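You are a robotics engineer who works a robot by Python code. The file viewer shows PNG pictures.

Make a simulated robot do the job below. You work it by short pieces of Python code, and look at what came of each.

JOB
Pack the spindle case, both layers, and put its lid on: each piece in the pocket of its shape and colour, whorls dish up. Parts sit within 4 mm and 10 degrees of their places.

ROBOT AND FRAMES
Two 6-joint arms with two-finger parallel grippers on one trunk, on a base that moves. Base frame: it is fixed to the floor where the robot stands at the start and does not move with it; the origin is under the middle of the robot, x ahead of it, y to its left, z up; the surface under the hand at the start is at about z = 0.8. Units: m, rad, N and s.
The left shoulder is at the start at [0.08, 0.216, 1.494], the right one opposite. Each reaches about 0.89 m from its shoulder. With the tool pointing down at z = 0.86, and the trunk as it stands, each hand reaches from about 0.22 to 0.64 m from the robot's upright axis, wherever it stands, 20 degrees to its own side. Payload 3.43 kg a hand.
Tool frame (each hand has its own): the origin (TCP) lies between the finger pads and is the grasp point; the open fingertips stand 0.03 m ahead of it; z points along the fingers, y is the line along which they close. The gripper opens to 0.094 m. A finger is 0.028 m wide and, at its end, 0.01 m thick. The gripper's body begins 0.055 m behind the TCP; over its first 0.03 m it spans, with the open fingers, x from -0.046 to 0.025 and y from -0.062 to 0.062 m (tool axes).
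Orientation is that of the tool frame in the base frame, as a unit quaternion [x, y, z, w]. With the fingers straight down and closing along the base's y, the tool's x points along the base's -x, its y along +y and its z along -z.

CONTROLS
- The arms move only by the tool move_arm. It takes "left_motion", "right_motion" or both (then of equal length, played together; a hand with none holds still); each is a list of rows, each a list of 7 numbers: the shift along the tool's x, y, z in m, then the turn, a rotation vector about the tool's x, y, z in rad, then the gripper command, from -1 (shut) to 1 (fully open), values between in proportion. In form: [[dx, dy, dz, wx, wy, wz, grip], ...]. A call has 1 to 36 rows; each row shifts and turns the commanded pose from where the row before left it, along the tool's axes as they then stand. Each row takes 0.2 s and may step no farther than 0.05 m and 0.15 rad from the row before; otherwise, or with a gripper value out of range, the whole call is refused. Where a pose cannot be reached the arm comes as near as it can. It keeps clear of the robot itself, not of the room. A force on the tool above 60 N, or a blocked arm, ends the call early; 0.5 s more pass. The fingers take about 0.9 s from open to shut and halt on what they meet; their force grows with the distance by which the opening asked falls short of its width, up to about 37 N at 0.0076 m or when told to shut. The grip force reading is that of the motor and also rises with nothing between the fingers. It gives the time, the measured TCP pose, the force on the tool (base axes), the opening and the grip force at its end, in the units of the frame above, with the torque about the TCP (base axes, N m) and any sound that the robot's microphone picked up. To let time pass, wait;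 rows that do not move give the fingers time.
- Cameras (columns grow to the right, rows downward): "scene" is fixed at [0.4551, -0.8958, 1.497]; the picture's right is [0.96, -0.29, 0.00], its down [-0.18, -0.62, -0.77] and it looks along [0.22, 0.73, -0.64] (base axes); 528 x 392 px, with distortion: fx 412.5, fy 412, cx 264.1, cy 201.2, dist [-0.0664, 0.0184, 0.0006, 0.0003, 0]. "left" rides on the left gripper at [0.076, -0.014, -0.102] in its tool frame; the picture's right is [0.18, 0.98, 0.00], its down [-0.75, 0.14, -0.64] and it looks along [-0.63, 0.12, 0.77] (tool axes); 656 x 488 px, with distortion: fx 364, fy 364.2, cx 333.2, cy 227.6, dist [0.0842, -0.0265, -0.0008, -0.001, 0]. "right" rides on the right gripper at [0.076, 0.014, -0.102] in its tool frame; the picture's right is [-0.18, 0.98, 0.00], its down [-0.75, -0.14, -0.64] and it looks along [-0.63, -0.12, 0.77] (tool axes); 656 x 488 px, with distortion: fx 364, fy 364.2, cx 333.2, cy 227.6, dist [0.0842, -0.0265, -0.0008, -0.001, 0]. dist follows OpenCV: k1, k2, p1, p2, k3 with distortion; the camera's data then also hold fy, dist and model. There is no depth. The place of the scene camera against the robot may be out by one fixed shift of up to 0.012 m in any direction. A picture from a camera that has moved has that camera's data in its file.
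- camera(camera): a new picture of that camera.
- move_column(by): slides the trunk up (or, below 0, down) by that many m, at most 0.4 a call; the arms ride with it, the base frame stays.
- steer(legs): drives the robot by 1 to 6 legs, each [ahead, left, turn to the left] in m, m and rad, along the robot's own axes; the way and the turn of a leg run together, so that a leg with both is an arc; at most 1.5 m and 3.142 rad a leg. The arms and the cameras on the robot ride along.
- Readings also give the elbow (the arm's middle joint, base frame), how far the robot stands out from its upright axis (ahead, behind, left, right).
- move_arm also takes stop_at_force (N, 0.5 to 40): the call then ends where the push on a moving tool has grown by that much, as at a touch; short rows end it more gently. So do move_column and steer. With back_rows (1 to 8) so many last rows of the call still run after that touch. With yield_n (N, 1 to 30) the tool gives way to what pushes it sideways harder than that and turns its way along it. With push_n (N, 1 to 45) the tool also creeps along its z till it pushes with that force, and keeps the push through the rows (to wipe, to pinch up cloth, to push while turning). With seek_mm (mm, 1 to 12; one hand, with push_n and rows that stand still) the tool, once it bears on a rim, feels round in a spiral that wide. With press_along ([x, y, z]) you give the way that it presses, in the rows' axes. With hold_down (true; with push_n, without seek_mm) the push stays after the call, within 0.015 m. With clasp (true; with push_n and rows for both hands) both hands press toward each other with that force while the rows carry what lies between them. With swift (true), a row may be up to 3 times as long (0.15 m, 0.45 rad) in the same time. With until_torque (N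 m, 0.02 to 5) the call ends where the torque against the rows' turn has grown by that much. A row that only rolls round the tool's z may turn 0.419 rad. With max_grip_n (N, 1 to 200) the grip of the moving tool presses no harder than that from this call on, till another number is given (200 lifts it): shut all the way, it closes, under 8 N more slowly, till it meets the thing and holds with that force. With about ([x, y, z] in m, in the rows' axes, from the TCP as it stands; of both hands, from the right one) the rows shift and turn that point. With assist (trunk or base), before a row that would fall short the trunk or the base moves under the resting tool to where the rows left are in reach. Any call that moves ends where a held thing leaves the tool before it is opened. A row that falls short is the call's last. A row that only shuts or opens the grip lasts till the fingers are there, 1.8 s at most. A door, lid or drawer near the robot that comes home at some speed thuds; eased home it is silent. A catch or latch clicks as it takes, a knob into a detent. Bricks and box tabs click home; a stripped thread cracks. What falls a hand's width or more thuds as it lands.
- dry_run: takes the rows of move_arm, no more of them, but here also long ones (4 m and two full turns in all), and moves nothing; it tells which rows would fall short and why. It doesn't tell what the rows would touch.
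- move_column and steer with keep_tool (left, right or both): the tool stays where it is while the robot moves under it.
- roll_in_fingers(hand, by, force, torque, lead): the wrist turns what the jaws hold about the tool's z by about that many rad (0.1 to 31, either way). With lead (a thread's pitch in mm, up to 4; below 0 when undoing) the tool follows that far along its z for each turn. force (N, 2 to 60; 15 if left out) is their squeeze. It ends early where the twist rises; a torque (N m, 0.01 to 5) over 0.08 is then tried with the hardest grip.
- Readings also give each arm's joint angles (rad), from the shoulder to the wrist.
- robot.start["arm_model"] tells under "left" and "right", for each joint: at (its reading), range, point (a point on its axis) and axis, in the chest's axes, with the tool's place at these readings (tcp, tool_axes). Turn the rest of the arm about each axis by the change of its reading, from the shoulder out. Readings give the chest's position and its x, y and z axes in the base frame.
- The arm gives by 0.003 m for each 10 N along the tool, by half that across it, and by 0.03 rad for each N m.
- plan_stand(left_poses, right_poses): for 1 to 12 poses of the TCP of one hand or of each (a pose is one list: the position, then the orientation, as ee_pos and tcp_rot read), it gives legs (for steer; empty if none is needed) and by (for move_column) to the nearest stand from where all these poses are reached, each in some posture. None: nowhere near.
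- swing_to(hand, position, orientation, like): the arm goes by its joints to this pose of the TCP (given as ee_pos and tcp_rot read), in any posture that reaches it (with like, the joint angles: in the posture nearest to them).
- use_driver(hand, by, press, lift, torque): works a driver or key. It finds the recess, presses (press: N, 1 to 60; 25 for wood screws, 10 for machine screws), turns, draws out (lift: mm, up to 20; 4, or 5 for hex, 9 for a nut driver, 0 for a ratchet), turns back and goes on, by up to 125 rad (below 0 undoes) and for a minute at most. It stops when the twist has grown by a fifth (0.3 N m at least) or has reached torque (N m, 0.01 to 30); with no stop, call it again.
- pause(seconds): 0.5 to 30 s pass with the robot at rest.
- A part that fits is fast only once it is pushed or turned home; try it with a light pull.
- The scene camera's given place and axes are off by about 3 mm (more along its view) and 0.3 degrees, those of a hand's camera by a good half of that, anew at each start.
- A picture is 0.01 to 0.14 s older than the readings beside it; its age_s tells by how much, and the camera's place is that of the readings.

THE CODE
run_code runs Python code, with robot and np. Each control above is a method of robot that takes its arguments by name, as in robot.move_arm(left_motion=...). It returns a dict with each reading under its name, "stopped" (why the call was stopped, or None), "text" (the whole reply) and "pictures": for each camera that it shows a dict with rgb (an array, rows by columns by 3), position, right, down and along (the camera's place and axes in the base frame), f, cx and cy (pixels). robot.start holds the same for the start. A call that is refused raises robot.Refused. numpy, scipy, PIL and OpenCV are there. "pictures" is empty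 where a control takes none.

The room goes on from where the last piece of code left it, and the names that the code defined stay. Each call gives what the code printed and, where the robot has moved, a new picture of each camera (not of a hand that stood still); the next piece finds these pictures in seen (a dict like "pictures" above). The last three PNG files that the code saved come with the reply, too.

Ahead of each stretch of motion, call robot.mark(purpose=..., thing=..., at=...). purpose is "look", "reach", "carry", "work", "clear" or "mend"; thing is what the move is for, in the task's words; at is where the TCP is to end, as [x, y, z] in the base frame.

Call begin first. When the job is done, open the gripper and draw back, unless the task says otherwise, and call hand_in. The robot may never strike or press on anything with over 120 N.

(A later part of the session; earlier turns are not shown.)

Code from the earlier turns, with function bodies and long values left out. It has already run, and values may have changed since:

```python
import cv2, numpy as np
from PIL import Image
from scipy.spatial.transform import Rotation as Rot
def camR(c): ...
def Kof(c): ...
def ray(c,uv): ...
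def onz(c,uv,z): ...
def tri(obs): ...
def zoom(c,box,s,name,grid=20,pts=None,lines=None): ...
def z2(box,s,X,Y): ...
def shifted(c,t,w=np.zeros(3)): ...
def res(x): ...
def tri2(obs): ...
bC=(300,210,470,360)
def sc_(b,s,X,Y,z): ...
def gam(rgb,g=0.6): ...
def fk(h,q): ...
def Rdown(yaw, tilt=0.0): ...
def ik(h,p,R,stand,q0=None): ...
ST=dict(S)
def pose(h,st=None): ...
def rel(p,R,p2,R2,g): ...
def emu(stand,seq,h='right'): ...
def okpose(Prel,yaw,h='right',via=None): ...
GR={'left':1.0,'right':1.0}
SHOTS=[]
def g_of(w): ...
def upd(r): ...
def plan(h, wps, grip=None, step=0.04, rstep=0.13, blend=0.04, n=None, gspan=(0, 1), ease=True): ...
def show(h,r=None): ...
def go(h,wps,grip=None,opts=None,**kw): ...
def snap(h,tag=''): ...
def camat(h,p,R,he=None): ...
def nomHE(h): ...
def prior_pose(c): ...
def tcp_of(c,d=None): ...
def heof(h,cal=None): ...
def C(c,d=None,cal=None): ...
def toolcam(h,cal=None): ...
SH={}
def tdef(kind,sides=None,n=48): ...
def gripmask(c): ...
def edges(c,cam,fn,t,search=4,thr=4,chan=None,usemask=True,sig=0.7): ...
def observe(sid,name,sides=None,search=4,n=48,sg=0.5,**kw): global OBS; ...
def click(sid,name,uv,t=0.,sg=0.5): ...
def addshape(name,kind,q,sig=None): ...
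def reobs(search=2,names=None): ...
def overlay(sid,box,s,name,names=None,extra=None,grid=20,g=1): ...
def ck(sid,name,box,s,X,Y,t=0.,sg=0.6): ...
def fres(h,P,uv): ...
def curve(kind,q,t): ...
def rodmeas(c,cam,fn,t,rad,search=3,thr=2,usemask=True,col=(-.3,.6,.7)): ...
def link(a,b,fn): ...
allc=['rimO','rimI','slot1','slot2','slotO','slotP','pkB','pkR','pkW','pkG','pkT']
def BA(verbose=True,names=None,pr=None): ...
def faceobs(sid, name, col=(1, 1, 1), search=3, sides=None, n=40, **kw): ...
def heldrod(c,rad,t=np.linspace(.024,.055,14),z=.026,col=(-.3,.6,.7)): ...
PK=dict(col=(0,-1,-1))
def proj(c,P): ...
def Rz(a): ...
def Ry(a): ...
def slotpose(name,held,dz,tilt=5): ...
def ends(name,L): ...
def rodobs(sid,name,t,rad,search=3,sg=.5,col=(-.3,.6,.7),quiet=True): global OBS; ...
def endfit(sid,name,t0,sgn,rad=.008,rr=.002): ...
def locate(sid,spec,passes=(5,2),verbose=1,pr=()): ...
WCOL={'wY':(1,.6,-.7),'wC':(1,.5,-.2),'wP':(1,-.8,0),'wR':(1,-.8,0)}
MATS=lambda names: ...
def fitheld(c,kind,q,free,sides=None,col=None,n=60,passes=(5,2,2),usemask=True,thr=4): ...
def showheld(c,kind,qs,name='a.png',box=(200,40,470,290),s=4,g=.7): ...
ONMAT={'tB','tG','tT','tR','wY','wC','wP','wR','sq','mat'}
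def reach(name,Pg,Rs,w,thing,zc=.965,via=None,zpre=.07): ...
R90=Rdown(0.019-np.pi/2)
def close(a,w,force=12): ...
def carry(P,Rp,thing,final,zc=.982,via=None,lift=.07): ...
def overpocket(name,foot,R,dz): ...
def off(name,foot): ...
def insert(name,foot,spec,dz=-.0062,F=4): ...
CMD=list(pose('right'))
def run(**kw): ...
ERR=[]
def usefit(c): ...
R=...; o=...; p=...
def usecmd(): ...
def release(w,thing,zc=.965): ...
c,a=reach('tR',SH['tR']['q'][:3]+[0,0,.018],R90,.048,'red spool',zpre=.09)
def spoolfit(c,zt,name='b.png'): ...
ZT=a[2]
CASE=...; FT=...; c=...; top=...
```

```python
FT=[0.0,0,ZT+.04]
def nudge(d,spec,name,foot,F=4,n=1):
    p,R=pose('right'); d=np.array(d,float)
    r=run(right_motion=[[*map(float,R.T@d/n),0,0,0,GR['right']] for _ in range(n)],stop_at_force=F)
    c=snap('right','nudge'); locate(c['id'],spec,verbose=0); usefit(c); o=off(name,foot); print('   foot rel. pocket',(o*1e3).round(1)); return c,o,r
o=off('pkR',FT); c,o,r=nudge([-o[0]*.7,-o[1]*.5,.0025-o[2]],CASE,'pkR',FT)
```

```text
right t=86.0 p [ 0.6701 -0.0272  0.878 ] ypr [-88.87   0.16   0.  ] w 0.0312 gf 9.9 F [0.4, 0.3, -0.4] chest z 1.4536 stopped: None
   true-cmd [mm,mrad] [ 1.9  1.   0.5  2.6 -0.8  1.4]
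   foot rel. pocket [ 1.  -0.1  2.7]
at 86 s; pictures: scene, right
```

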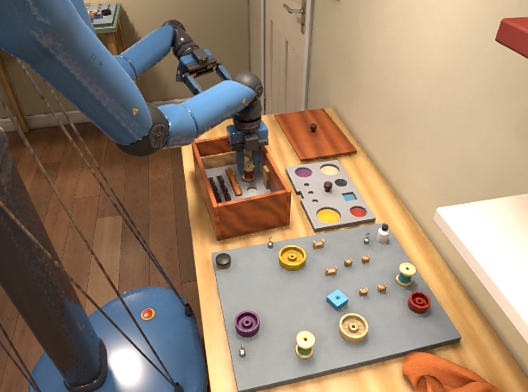

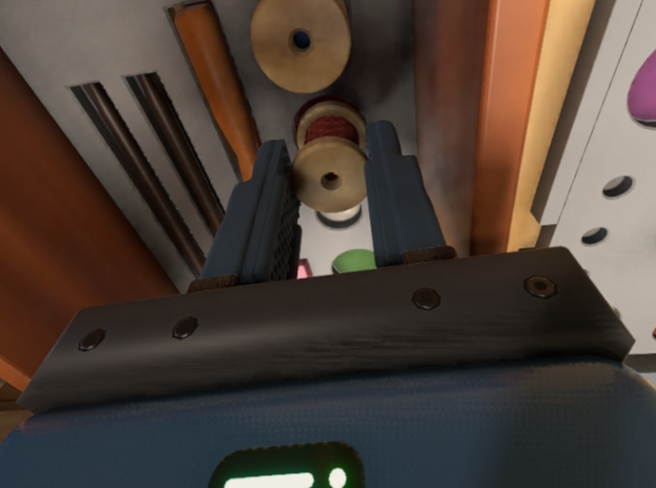

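```python
def sink(name,foot,spec,o,dz=-.0064,gain=1.,F=4):
    p,R=pose('right'); rows=[]; g=GR['right']; dd=dz-o[2]
    first=np.array([-o[0]*gain,-o[1]*gain,-max(0,o[2]-.0022)]); rows.append([*map(float,R.T@first),0,0,0,g]); dd-=first[2]
    for f in(.55,.45): rows.append([*map(float,R.T@[0,0,dd*f]),0,0,0,g])
    r=run(right_motion=rows,stop_at_force=F)
    c=snap('right','in '+name); locate(c['id'],spec,verbose=0); usefit(c); o=off(name,foot); print('   foot rel. pocket',(o*1e3).round(1)); return c,o,r
c,o,r=sink('pkR',FT,CASE,o)
showheld(c,'circle',[[0,0,ZT,.016]],'a.png',box=(240,50,420,230))
if o[2]<-.005: c=release(.039,'red spool')
```

```text
right t=87.5 p [ 0.6682 -0.0265  0.8679] ypr [-88.87   0.16   0.  ] w 0.0312 gf 9.9 F [-0.6, 0.5, 0.8] chest z 1.4536 stopped: stopped in row 3 (right hand): the force on the tool changed by as much as was asked; the commanded pose now lies on the row's line, as far along as the tool got
   true-cmd [mm,mrad] [ 0.6  0.8 -0.2  1.9 -3.3  2.4]
   foot rel. pocket [-1.1 -0.3 -6.9]
right t=88.3 p [ 0.6696 -0.0287  0.8678] ypr [-88.87   0.08  -0.08] w 0.0392 gf 0.0 F [-0.2, 0.0, 0.5] chest z 1.4536 stopped: None
at 88 s; pictures: scene, right, a.png
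```

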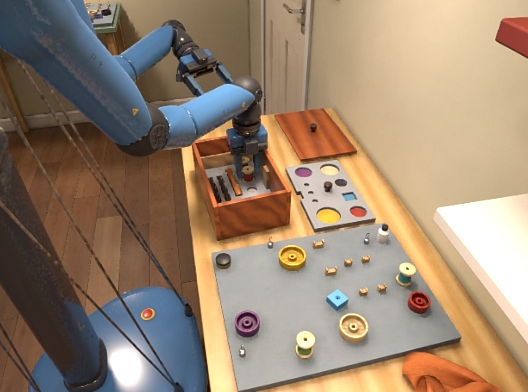

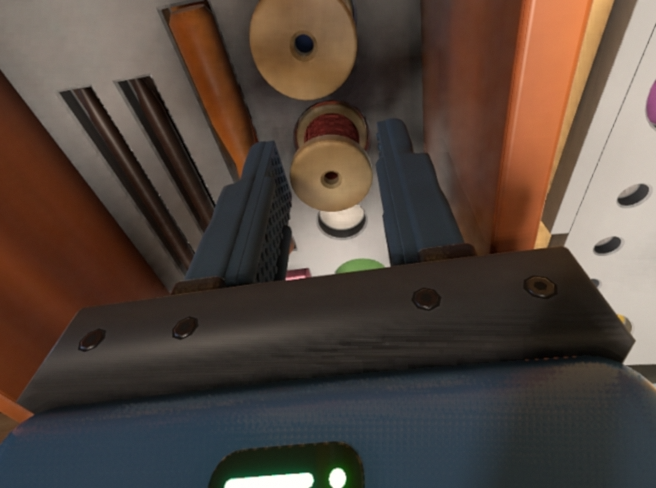

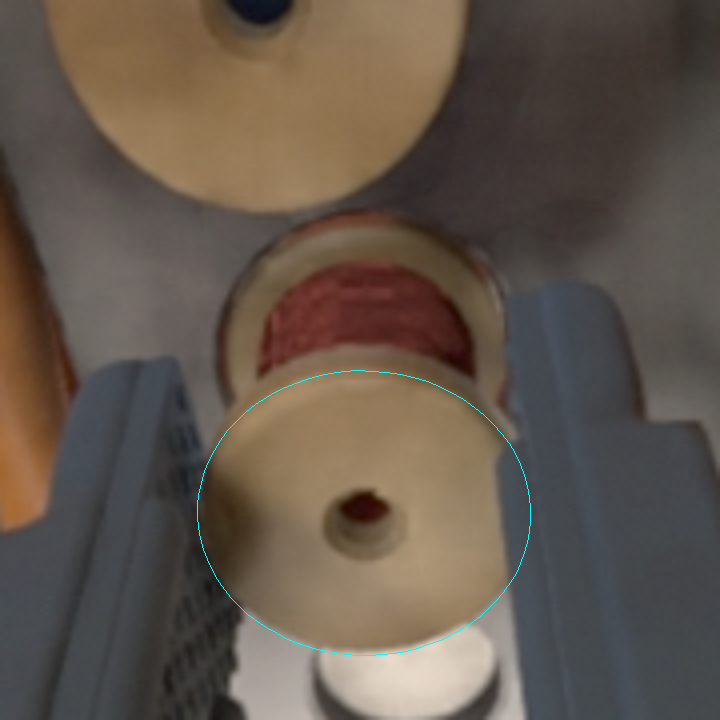

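```python
locate(44,MATS(['wY','mat']),verbose=0)
print('cap',tri([(C(43),(549,205.5)),(C(0),z2(bC,7,596,112))]))
print('shoulder',tri([(C(43),(534,181)),(C(0),z2(bC,7,585,150))]))
zoom(SHOTS[44],(400,110,600,240),6,'a.png',grid=10); zoom(SHOTS[0],(355,218,395,250),24,'b.png',grid=5)
zoom(SHOTS[9],(10,255,70,310),14,'c.png',grid=10)
```

```text
cap (array([ 0.9024, -0.3351,  0.8613]), [array([0.6, 0.1]), array([-0.1,  0. ])])
shoulder (array([ 0.9028, -0.3349,  0.8444]), [array([-1.3, -0.3]), array([ 0.2, -0.1])])
at 88 s; pictures: a.png, b.png, c.png
```

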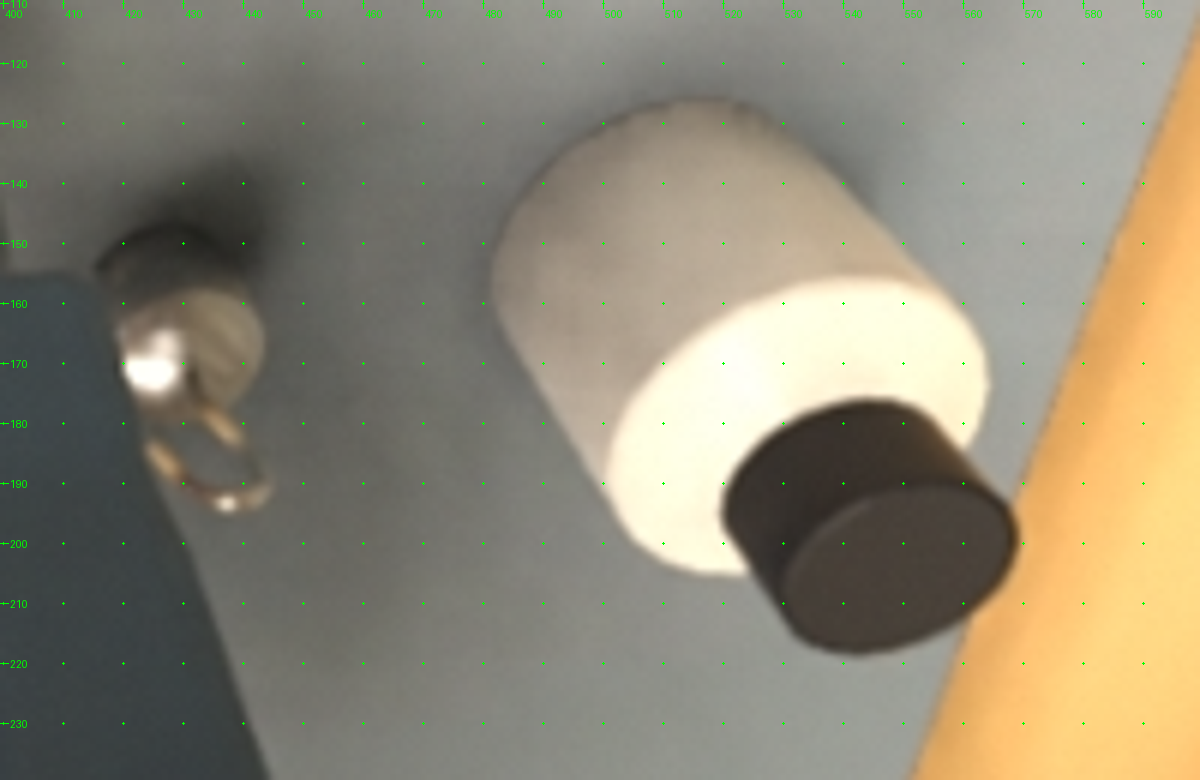

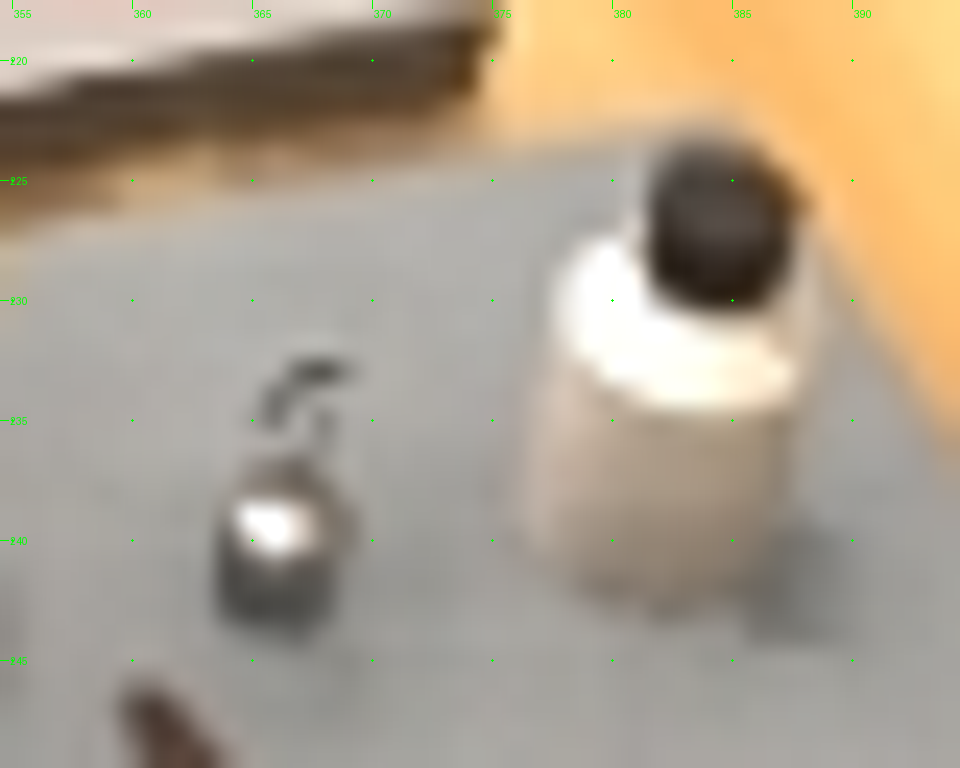

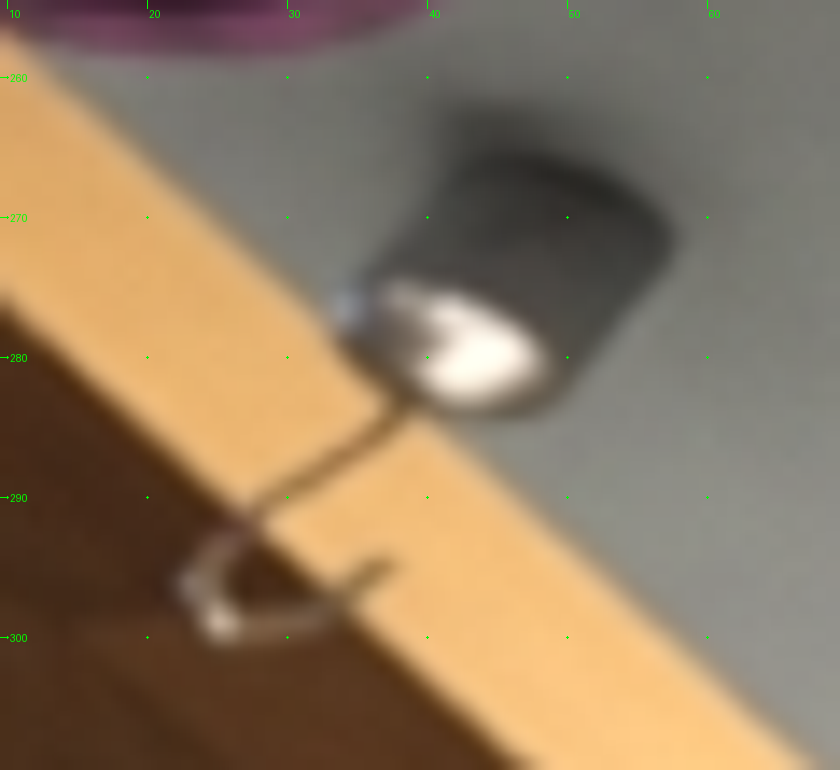

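```python
addshape('bot','circle',[.9026,-.335,.8465,.012]); addshape('cap','circle',[.9026,-.335,.8613,.007])
link('bot','cap',lambda a,b:(a[:2]-b[:2])/2e-4)
for s in(4,2):
    for sid in(43,44): faceobs(sid,'bot',search=s,thr=8); observe(sid,'cap',(200,380),search=s,thr=10,n=24)
    faceobs(0,'bot',search=2,sides=(150,330),n=16)
    BA(0)
click(0,'cap',z2(bC,7,596,112)) if False else None
BA(1,pr=['bot','cap']); overlay(44,(470,110,600,240),6,'a.png',names=['bot','cap'])
def column(by):
    r=upd(robot.move_column(by=float(by))); CMD[0]=CMD[0]+[0,0,by]; show('right',r); return r
R0=Rdown(0.019); q=SH['bot']['q']; p,R=usecmd()
Pg=q[:3]+[0,0,.018]; Ph=Pg+[0,0,.1]
wps=[(np.r_[p[:2],.97],R),(Ph,R0)]
print(robot.dry_run(right_motion=plan('right',wps,g_of(.04),blend=.06))['text'], ik('right',Ph,R0,(0.22,-0.121,0,1.4536)))
```

```text
right [-1.04  1.75 -1.37  2.67 -0.9   2.4 ] sd [0.31 0.17 0.76 0.64 0.67 0.87]
46 [-0.18  0.31 -0.52  0.49  1.02  0.68] [ 0.6713 -0.0271  0.8772]
47 [-0.02 -0.53 -0.46 -1.57 -1.92  1.01] [ 0.669  -0.0271  0.8677]
bot [ 0.9026 -0.3353  0.8452  0.012 ] sd [0.4 0.5 0.9 0.1] [(43, 31, 0.17), (44, 31, 0.14), (0, 16, 0.12)]
cap [ 0.9026 -0.3353  0.8612  0.0069] sd [0.4 0.5 0.9 0.1] [(43, 24, 0.04), (44, 24, 0.03)]
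every row is in reach (array([-0.0018,  0.8185,  0.    ,  0.6629,  0.0002, -1.4819, -0.0172]), np.float64(4.2401349921861096e-10), array([[ 0.2996, -0.3365,  1.5557],
       [ 0.2997, -0.3365,  1.4538],
       [ 0.379 , -0.3363,  1.3796],
       [ 0.5897, -0.336 ,  1.2333],
       [ 0.6876, -0.3358,  1.1874],
       [ 0.9026, -0.3354,  1.1682],
       [ 0.9026, -0.3354,  1.0982]]))
at 88 s; pictures: scene, a.png
```

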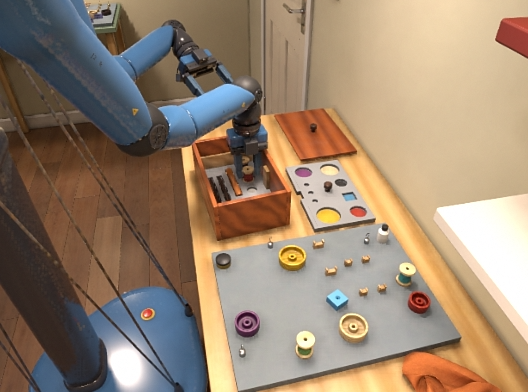

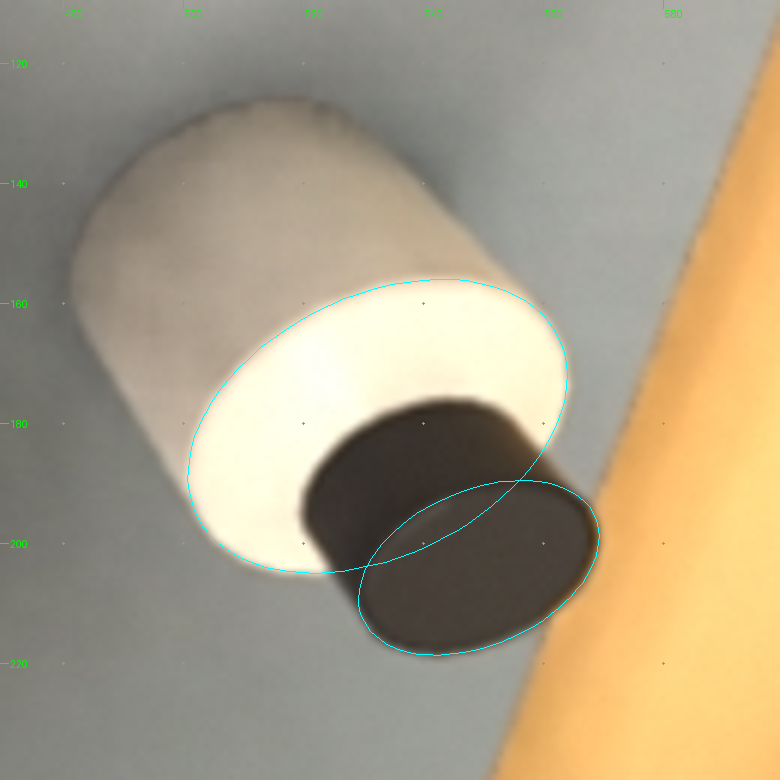

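```python
robot.mark(purpose='reach',thing='bottle',at=[float(v) for v in Pg])
r=go('right',wps,grip=g_of(.04),gspan=(.3,.5),blend=.06)
c=snap('right','over bottle'); ONMAT|={'bot'}
MATS=lambda names:[(n,'f',dict(col=WCOL[n],sg=.7)) if n[0]=='w' else (n,'f',dict(thr=8)) if n=='bot' else (n,'f') if n[0]=='t' else (n,'e',dict(n=24 if n!='mat' else 150)) for n in names]
locate(c['id'],MATS(sorted(ONMAT))); p,R=usefit(c); print(R.T@(SH['bot']['q'][:3]-p)); cH=c
if np.abs(p-Ph).max()<.004:
    column(-(p[2]-Pg[2]))
    c=snap('right','at bottle'); locate(c['id'],MATS(sorted(ONMAT))); p,R=usefit(c); a=R.T@(SH['bot']['q'][:3]-p); print(a)
Image.fromarray(cH['rgb']).save('a.png'); overlay(c['id'],(0,0,656,330),2,'b.png')
```

```text
right t=92.1 p [ 0.9034 -0.3335  0.9617] ypr [1.6  0.34 0.23] w 0.04 gf 0.1 F [-1.2, 0.8, -0.3] chest z 1.4536 stopped: None
shot 49 tcp [ 0.9036 -0.3341  0.9622] d [-0.71  0.49  0.61  0.31 -0.14 -0.69] sd [0.43 0.36 0.41 1.11 1.13 0.91] [('bot', 32, 0.11), ('mat', 53, 0.22), ('tT', 40, 0.11), ('wR', 24, 0.2)]
   true-cmd [mm,mrad] [ 1.   1.2 -0.9  5.4  6.3  7.3]
[ 0.0002 -0.0019  0.1171]
right t=93.8 p [ 0.9031 -0.3339  0.8638] ypr [1.26 0.23 0.12] w 0.04 gf 0.1 F [0.5, -0.4, -0.5] chest z 1.3552 stopped: None
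shot 50 tcp [ 0.9033 -0.3344  0.8637] d [-0.05  0.17  0.34  0.27  0.76  0.12] sd [0.38 0.29 0.28 1.06 1.09 0.94] [('bot', 26, 0.23), ('mat', 30, 0.19), ('tT', 17, 0.17)]
   true-cmd [mm,mrad] [ 0.7  1.  -0.5  3.5  4.7  5.1]
[ 0.0005 -0.0009  0.0183]
at 94 s; pictures: scene, right, left, a.png, b.png
```

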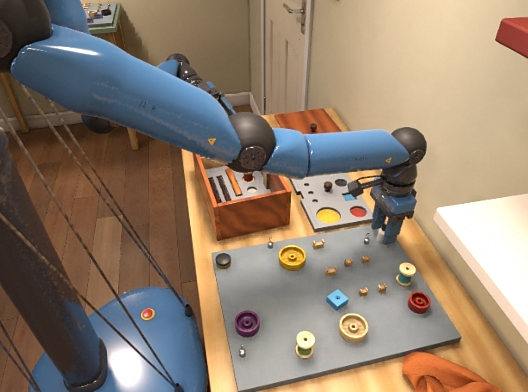

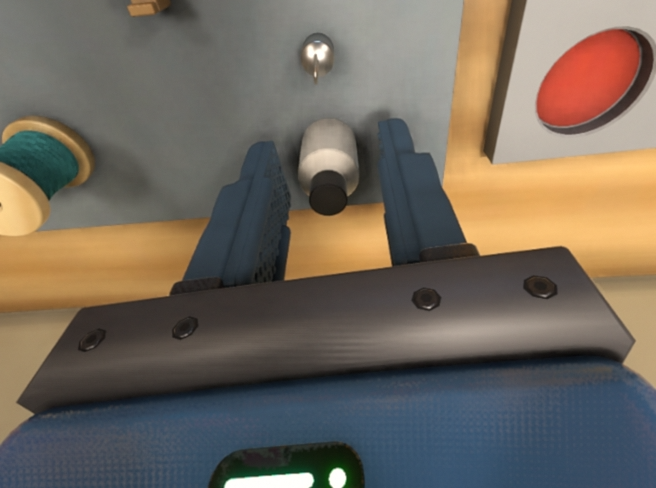

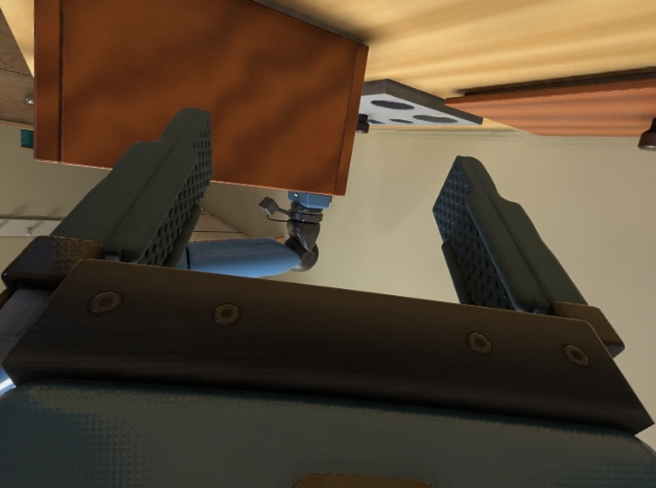

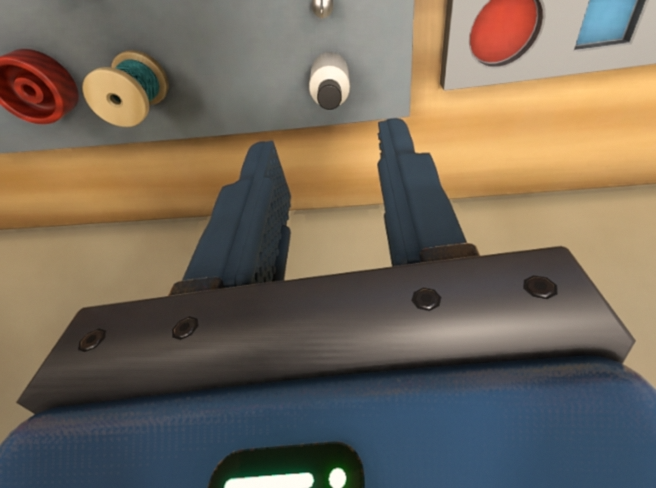

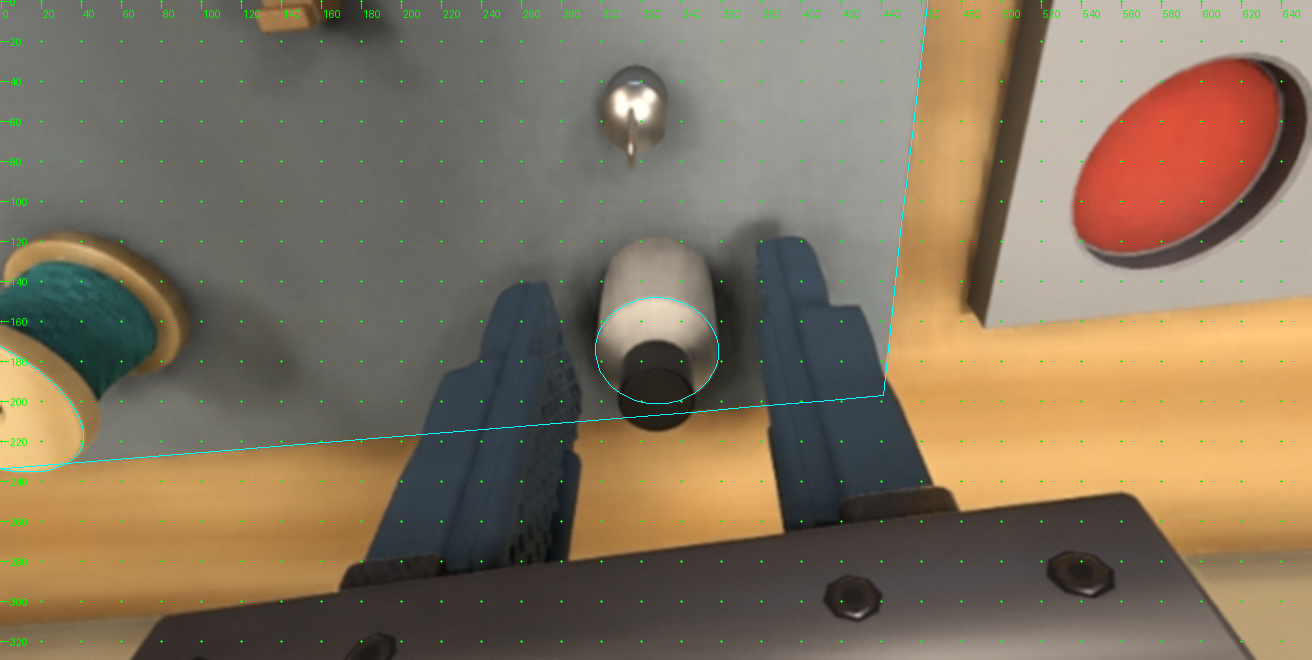

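```python
c=close(a,.024); ZT=a[2]; ONMAT.discard('bot')
cp=fitheld(c,'circle',[0,0,ZT-.016,.0069],[0,1],passes=(4,2),sides=(110,250),thr=5,n=24); tp=fitheld(c,'circle',[0,0,ZT,.012],[0,1],col=(1,1,1),passes=(3,2),sides=(-70,70),thr=3,n=24)
showheld(c,'circle',[cp,tp],'a.png',box=(240,70,420,250))
if 0.021<ST['right_width']<0.025:
    FT=[(cp[0]+tp[0])/2,0,ZT+.0282]; P=overpocket('pkW',FT,R0,.006)
    robot.mark(purpose='carry',thing='bottle',at=[float(v) for v in P-[0,0,.012]])
    column(1.4536-ST['chest position'][2]); p,R=usecmd()
    r=go('right',[((0.85,-0.29,.975),R0),(np.r_[P[:2],.975],R0),(P+[0,0,.012],R0),(P,R0)],blend=.04)
    c=snap('right','pre pkW')
    CASE=[(n,'f',PK) for n in('pkG','pkT')]+[(n,'f',dict(n=60,sides=(1,3),**PK)) for n in('slot2',)]+[('rimI','e',dict(n=150))]
    locate(c['id'],CASE); usefit(c); o=off('pkW',FT); print('foot rel. pocket',o)
    overlay(c['id'],(0,0,656,330),2,'b.png',names=allc)
```

```text
right t=95.8 p [ 0.9027 -0.3353  0.862 ] ypr [1.26 0.34 0.12] w 0.0232 gf 9.6 F [0.4, -0.4, -0.4] chest z 1.3552 stopped: None
held [-0.0005 -0.      0.0023  0.0069] n 24 res 0.03
held [-0.0003 -0.0003  0.0183  0.012 ] n 18 res 0.23
right t=97.6 p [ 0.9028 -0.335   0.9608] ypr [1.26 0.23 0.12] w 0.0232 gf 10.0 F [0.1, -0.2, 0.3] chest z 1.4529 stopped: None
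right t=100.8 p [ 0.665  -0.0731  0.8725] ypr [1.26 0.34 0.12] w 0.0232 gf 9.8 F [0.6, 0.4, -0.4] chest z 1.4529 stopped: None
shot 52 tcp [ 0.6657 -0.0732  0.8727] d [ 0.34 -0.6   0.71  0.16  0.01 -0.35] sd [0.33 0.34 0.39 1.17 1.19 1.15] [('pkG', 24, 0.21), ('pkT', 40, 0.2), ('slot2', 4, 0.1)]
   true-cmd [mm,mrad] [-0.9  0.4  1.6  4.4  5.3  3.5]
foot rel. pocket [-0.0011  0.0006  0.0076]
at 101 s; pictures: scene, right, left, a.png, b.png
```

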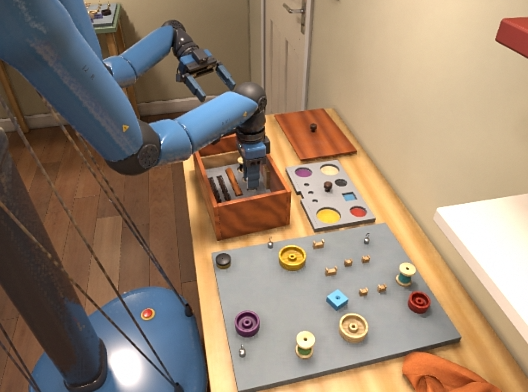

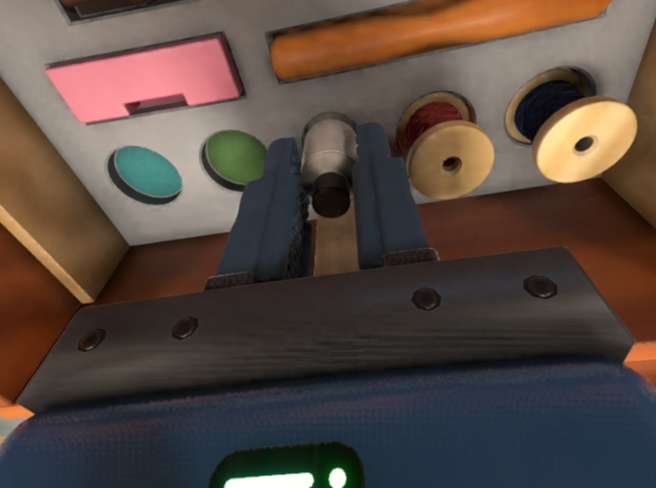

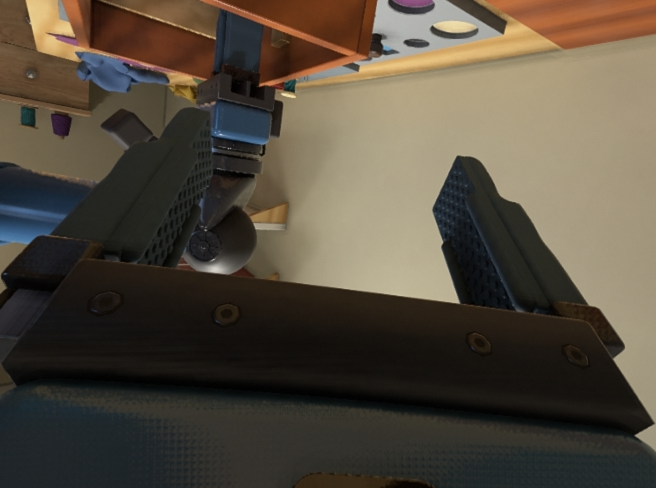

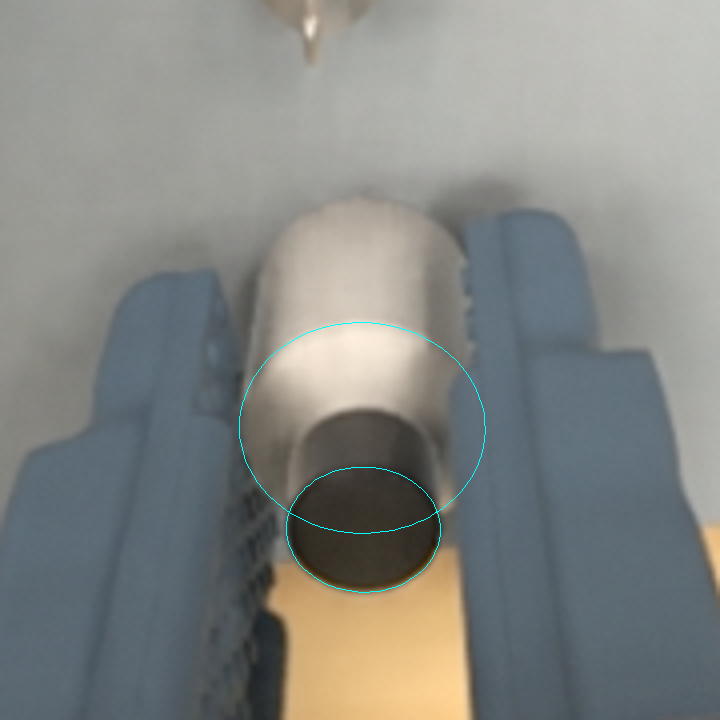

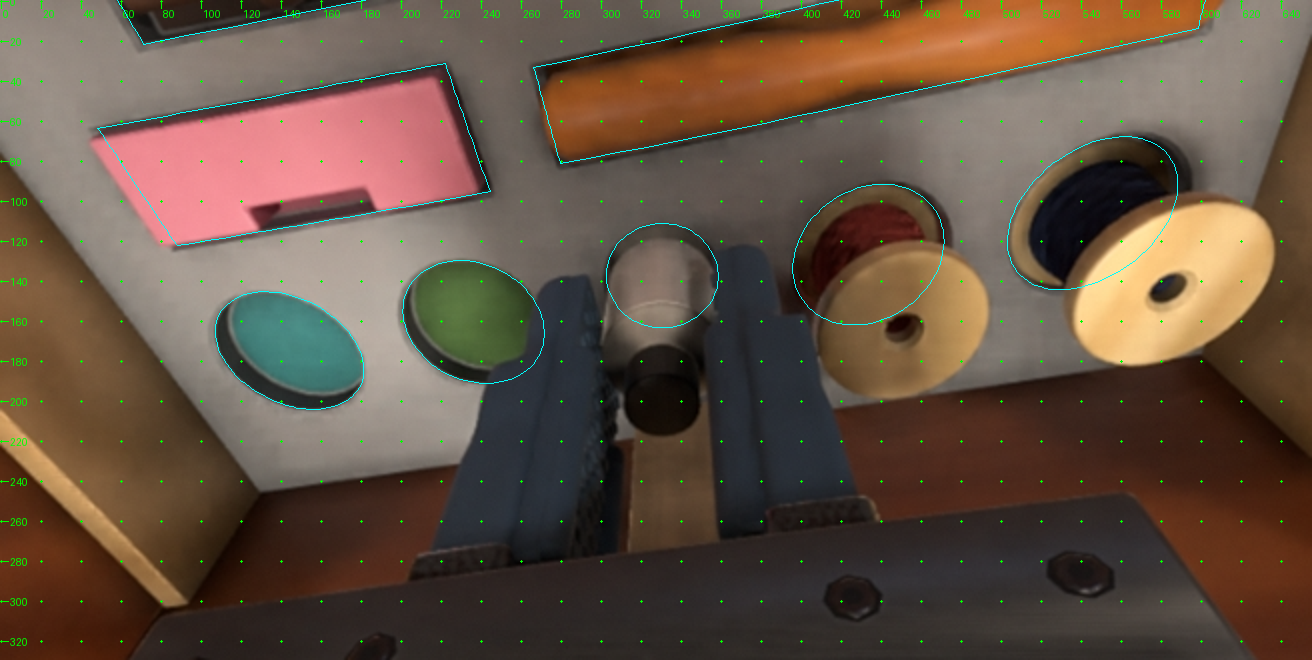

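```python
addshape('cB','circle',list(SH['pkB']['q'][:2])+[.852,.016]); addshape('cR','circle',list(SH['pkR']['q'][:2])+[.852,.016])
SPC=dict(col=(1,.5,-.6))
for s in(5,2):
    for sid in(45,46,47,52): faceobs(sid,'cB',search=s,thr=2,**SPC)
    faceobs(52,'cR',search=s,thr=2,**SPC); BA(0)
CASE=[(n,'f',PK) for n in('pkG','pkT')]+[(n,'f',dict(thr=2,**SPC)) for n in('cB','cR')]+[('slotO','f',dict(sides=(0,),**PK)),('slotP','f',dict(sides=(2,3),**PK))]
locate(52,CASE,pr=['cB','pkB','cR','pkR']); usefit(SHOTS[52]); o=off('pkW',FT); print(o)
c,o,r=sink('pkW',FT,CASE,o,gain=.7)
overlay(c['id'],(200,50,470,290),3,'a.png',names=['pkW'],g=.6)
if o[2]<-.005: c=release(.030,'bottle')
```

```text
shot 52 tcp [ 0.6659 -0.0728  0.8728] d [ 0.55 -0.19  0.83 -0.28  0.22 -3.04] sd [0.3  0.29 0.28 1.08 1.18 0.84] [('slot2', 4, 0.28), ('pkG', 24, 0.58), ('pkT', 40, 0.31), ('cB', 40, 0.19), ('cR', 30, 0.11), ('slotO', 8, 0.62), ('slotP', 13, 0.21)]
cB [0.6695 0.0199 0.8529 0.0157] [0.2 0.3 0.8 0.1]
pkB [0.6694 0.0201 0.8186 0.0166] [0.2 0.3 0.8 0.1]
cR [ 0.67   -0.0266  0.8519  0.0159] [5.9 2.5 9.4 1.2]
pkR [ 0.6702 -0.0268  0.8186  0.0167] [0.2 0.3 0.8 0. ]
   true-cmd [mm,mrad] [-0.7  0.8  1.7  3.9  5.5  0.8]
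[-0.0009  0.0011  0.0078]
right t=101.8 p [ 0.6654 -0.0742  0.8582] ypr [1.26 0.34 0.12] w 0.0232 gf 9.1 F [0.9, 0.6, 1.1] chest z 1.4539 stopped: None
   true-cmd [mm,mrad] [-0.7  0.9  1.5  3.6  6.7  1.7]
   foot rel. pocket [-0.2  0.5 -6.5]
right t=102.6 p [ 0.6668 -0.0734  0.8581] ypr [1.26 0.34 0.12] w 0.0302 gf 0.0 F [-0.5, 1.3, -0.5] chest z 1.454 stopped: None
at 103 s; pictures: scene, right, a.png
```

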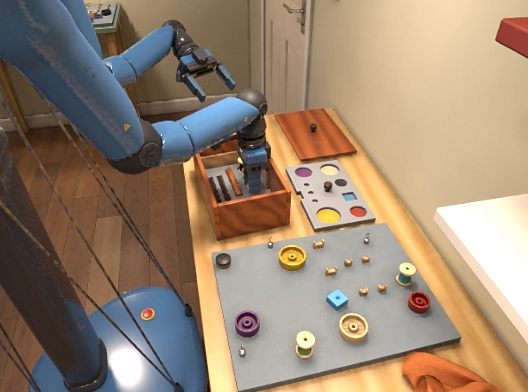

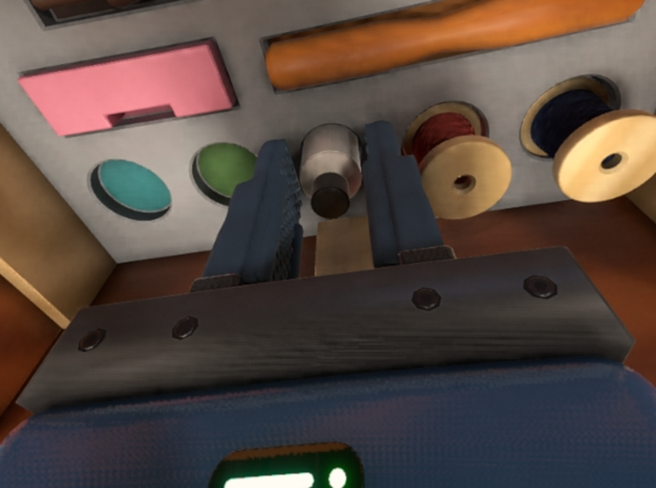

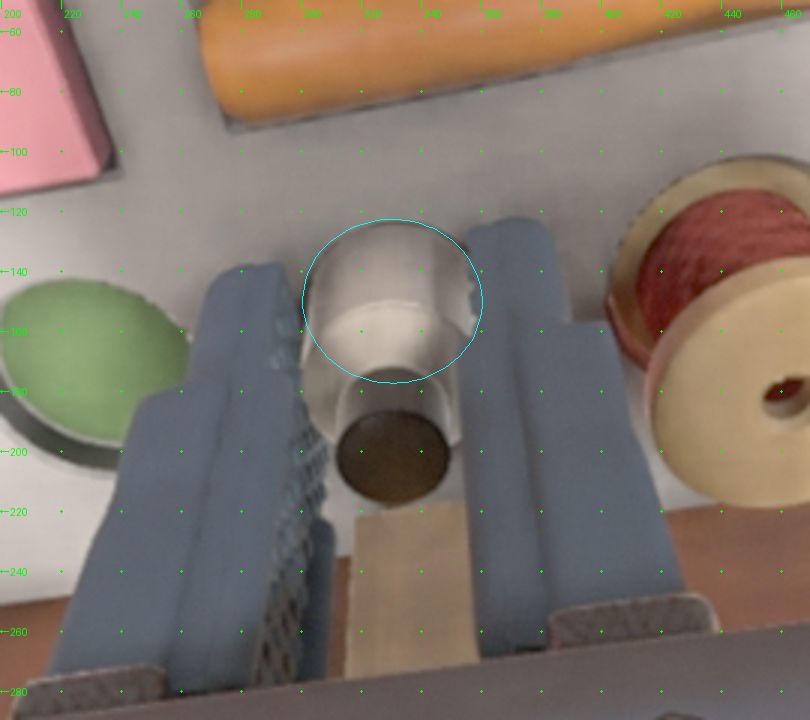

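```python
c,a=reach('tG',SH['tG']['q'][:3]+[0,0,.018],R90,.048,'green spool',zpre=.09)
if np.hypot(*a[:2])<.004 and .013<a[2]<.022:
    c=close(a,.032); ZT=a[2]; top,ft=spoolfit(c,ZT,'a.png'); ONMAT.discard('tG'); usecmd()
    if 0.029<ST['right_width']<0.033:
        FT=[(top[0]+ft[0])/2,0,ZT+.04]; P=overpocket('pkG',FT,R90,.005)-[.0008,.001,0]
        p,R=pose('right'); robot.mark(purpose='carry',thing='green spool',at=[float(v) for v in P-[0,0,.011]])
        r=go('right',[(np.r_[p[:2],.95],R),((0.655,-0.33,.982),R90),(np.r_[P[:2],.982],R90),(P,R90)],blend=.04)
        c=snap('right','pre pkG')
        CASE=[(n,'f',PK) for n in('pkT',)]+[(n,'f',dict(thr=2,**SPC)) for n in('cR',)]+[('slotO','f',dict(sides=(0,),**PK)),('slotP','f',dict(sides=(2,),**PK)),('slot1','f',dict(sides=(3,),n=60,**PK)),('slot2','f',dict(sides=(3,),n=60,**PK)),('rimI','e',dict(n=150)),('rimO','e',dict(n=150))]
        locate(c['id'],CASE); usefit(c); o=off('pkG',FT); print('foot rel. pocket',o)
        overlay(c['id'],(0,0,656,330),2,'b.png',names=allc,g=.7); showheld(c,'circle',[top,ft],'c.png',box=(240,50,420,230))
```

```text
right t=107.1 p [ 0.6357 -0.5444  0.8742] ypr [-88.87   0.24  -0.08] w 0.048 gf 0.1 F [-0.3, -0.1, 0.5] chest z 1.454 stopped: None
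shot 55 tcp [ 0.6349 -0.5444  0.8735] d [-1.19  0.3  -0.35 -0.07  0.01  0.19] sd [0.3  0.29 0.28 1.1  0.99 0.92] [('mat', 32, 0.13), ('tG', 31, 0.37), ('wC', 25, 0.13), ('wP', 10, 0.33)]
   true-cmd [mm,mrad] [ 0.5 -0.7 -1.   4.2 -1.3  1.2]
tG in tool [ 0.0006 -0.0004  0.0169]
right t=108.9 p [ 0.6334 -0.5437  0.8733] ypr [-88.87   0.24  -0.08] w 0.0313 gf 10.6 F [0.4, 0.1, 0.3] chest z 1.454 stopped: None
held [-0.0003 -0.0004  0.0169  0.016 ] n 15 res 0.21
held [-0.0015 -0.0002  0.0529  0.016 ] n 30 res 0.09
right t=113.1 p [ 0.6694 -0.1212  0.8797] ypr [-88.87   0.24  -0.08] w 0.0313 gf 10.4 F [0.6, -0.8, -0.4] chest z 1.454 stopped: None
shot 57 tcp [ 0.6701 -0.1213  0.8799] d [-0.24 -0.25 -0.06  0.85  0.2   0.25] sd [0.19 0.22 0.23 1.04 1.07 0.86] [('pkT', 14, 0.21), ('slotP', 13, 0.15), ('slot1', 13, 0.08), ('slot2', 11, 0.03), ('rimI', 9, 0.21), ('rimO', 11, 0.35)]
   true-cmd [mm,mrad] [-1.  -0.4 -0.7  3.7 -0.3  2.1]
foot rel. pocket [-0.0017 -0.0011  0.0044]
at 113 s; pictures: scene, right, a.png, b.png, c.png
```

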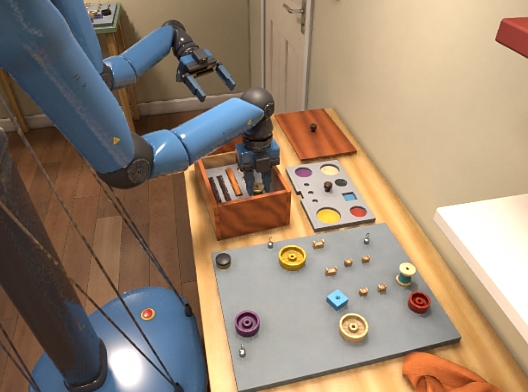

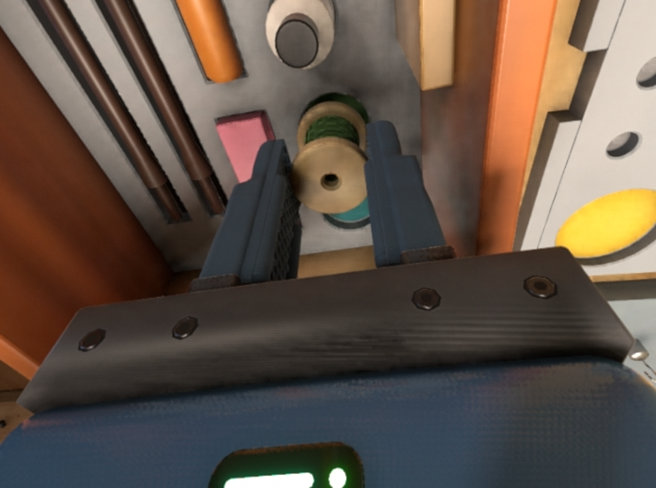

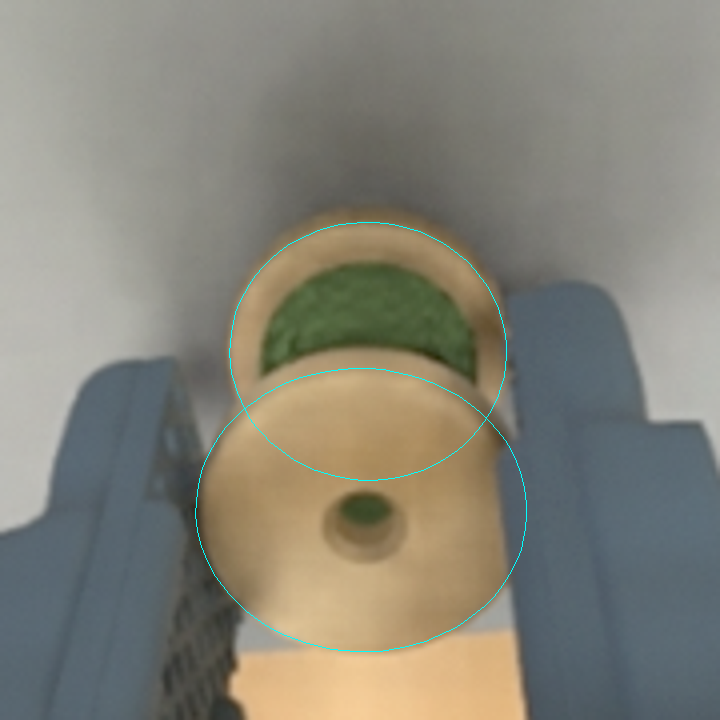

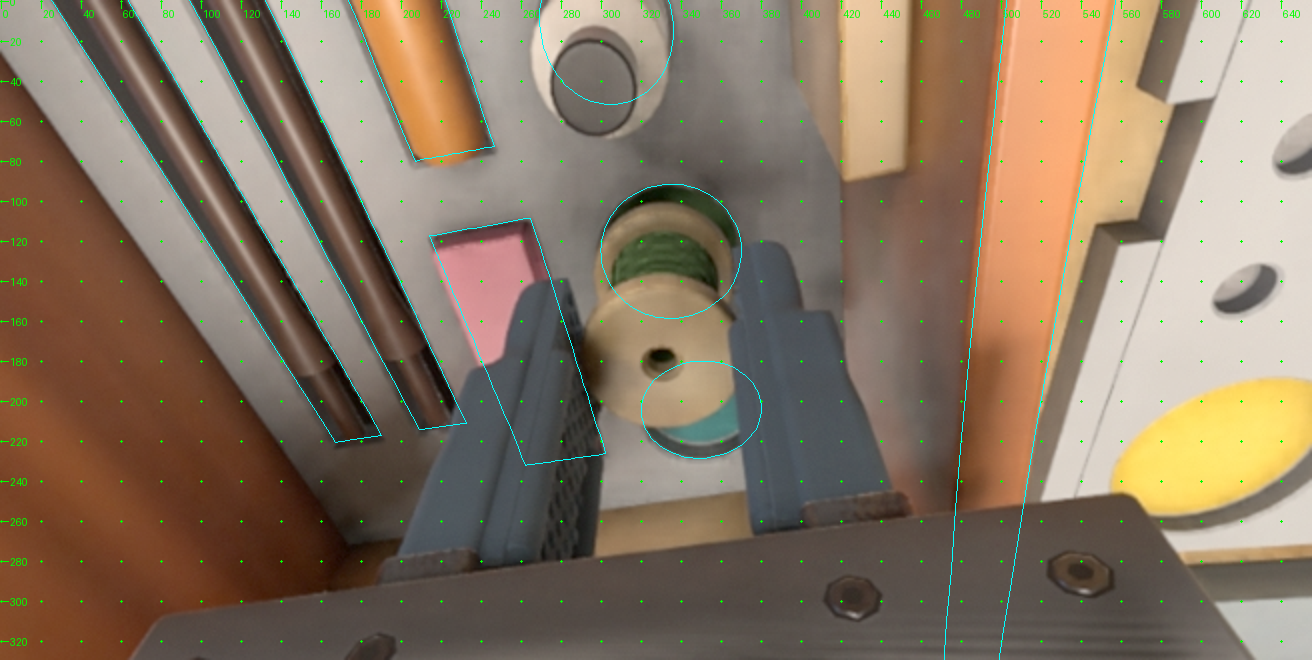

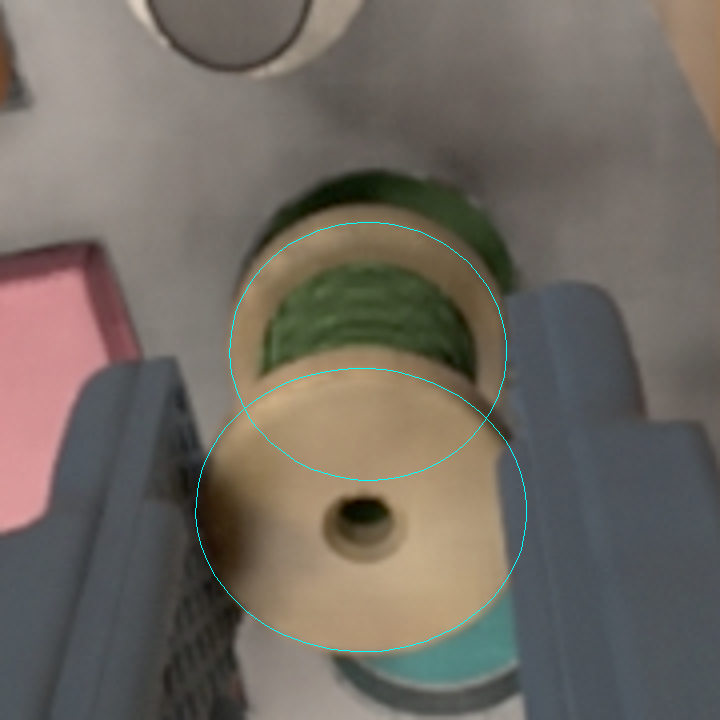

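```python
FT[0]=-.0005; o=off('pkG',FT); print(o)
c,o,r=sink('pkG',FT,CASE,o,gain=.85)
overlay(c['id'],(240,50,420,230),4,'a.png',names=['pkG'],g=.6,grid=0)
if o[2]<-.005: c=release(.039,'green spool')
```

```text
[-0.0018 -0.0007  0.0044]
right t=114.3 p [ 0.6724 -0.1189  0.8741] ypr [-88.87   0.24  -0.08] w 0.0313 gf 9.9 F [0.1, -0.1, -1.3] chest z 1.454 stopped: stopped in row 3 (right hand): the force on the tool changed by as much as was asked; the commanded pose now lies on the row's line, as far along as the tool got
   true-cmd [mm,mrad] [ 0.3  0.4 -0.1  4.6 -0.3  2.2]
   foot rel. pocket [ 0.9  0.6 -1.5]
at 114 s; pictures: scene, right, a.png
```

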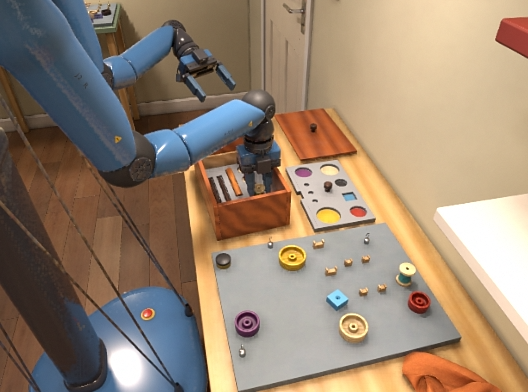

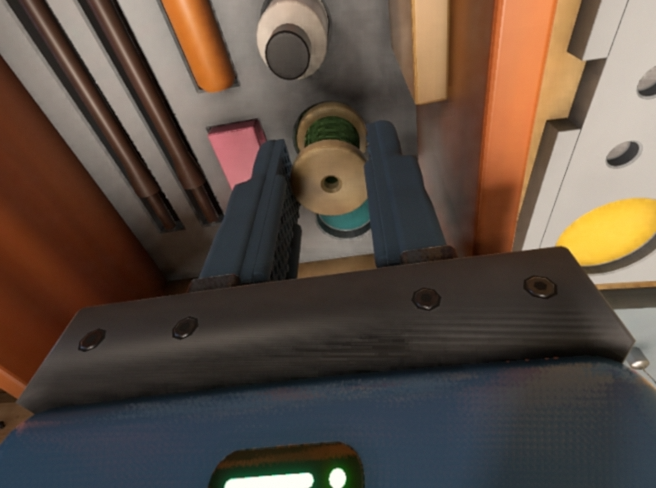

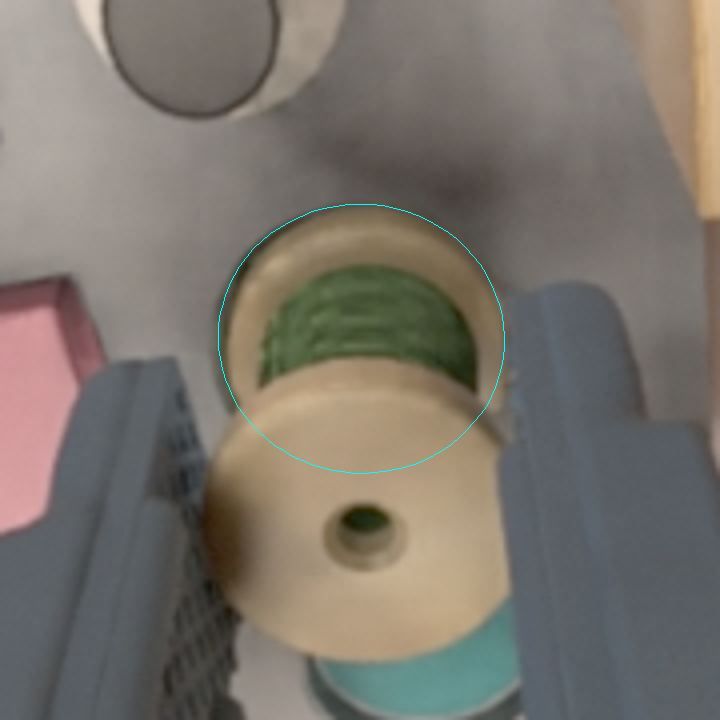

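```python
FT[2]-=.0017; o=off('pkG',FT)
c,o,r=sink('pkG',FT,CASE,o,gain=.8,F=3)
overlay(c['id'],(240,50,420,230),4,'a.png',names=['pkG'],g=.6,grid=0)
if o[2]<-.005: c=release(.039,'green spool')
```

```text
right t=115.3 p [ 0.6717 -0.1201  0.8671] ypr [-88.87   0.24  -0.08] w 0.0313 gf 10.9 F [0.1, -0.1, 0.0] chest z 1.454 stopped: None
   true-cmd [mm,mrad] [-0.3 -0.2 -0.4  4.2  0.3  1.9]
   foot rel. pocket [-0.4 -0.5 -6.7]
right t=115.8 p [ 0.672  -0.1201  0.8672] ypr [-88.87   0.24  -0.08] w 0.0389 gf 0.0 F [-0.5, 0.3, 1.0] chest z 1.454 stopped: None
at 116 s; pictures: scene, right, a.png
```

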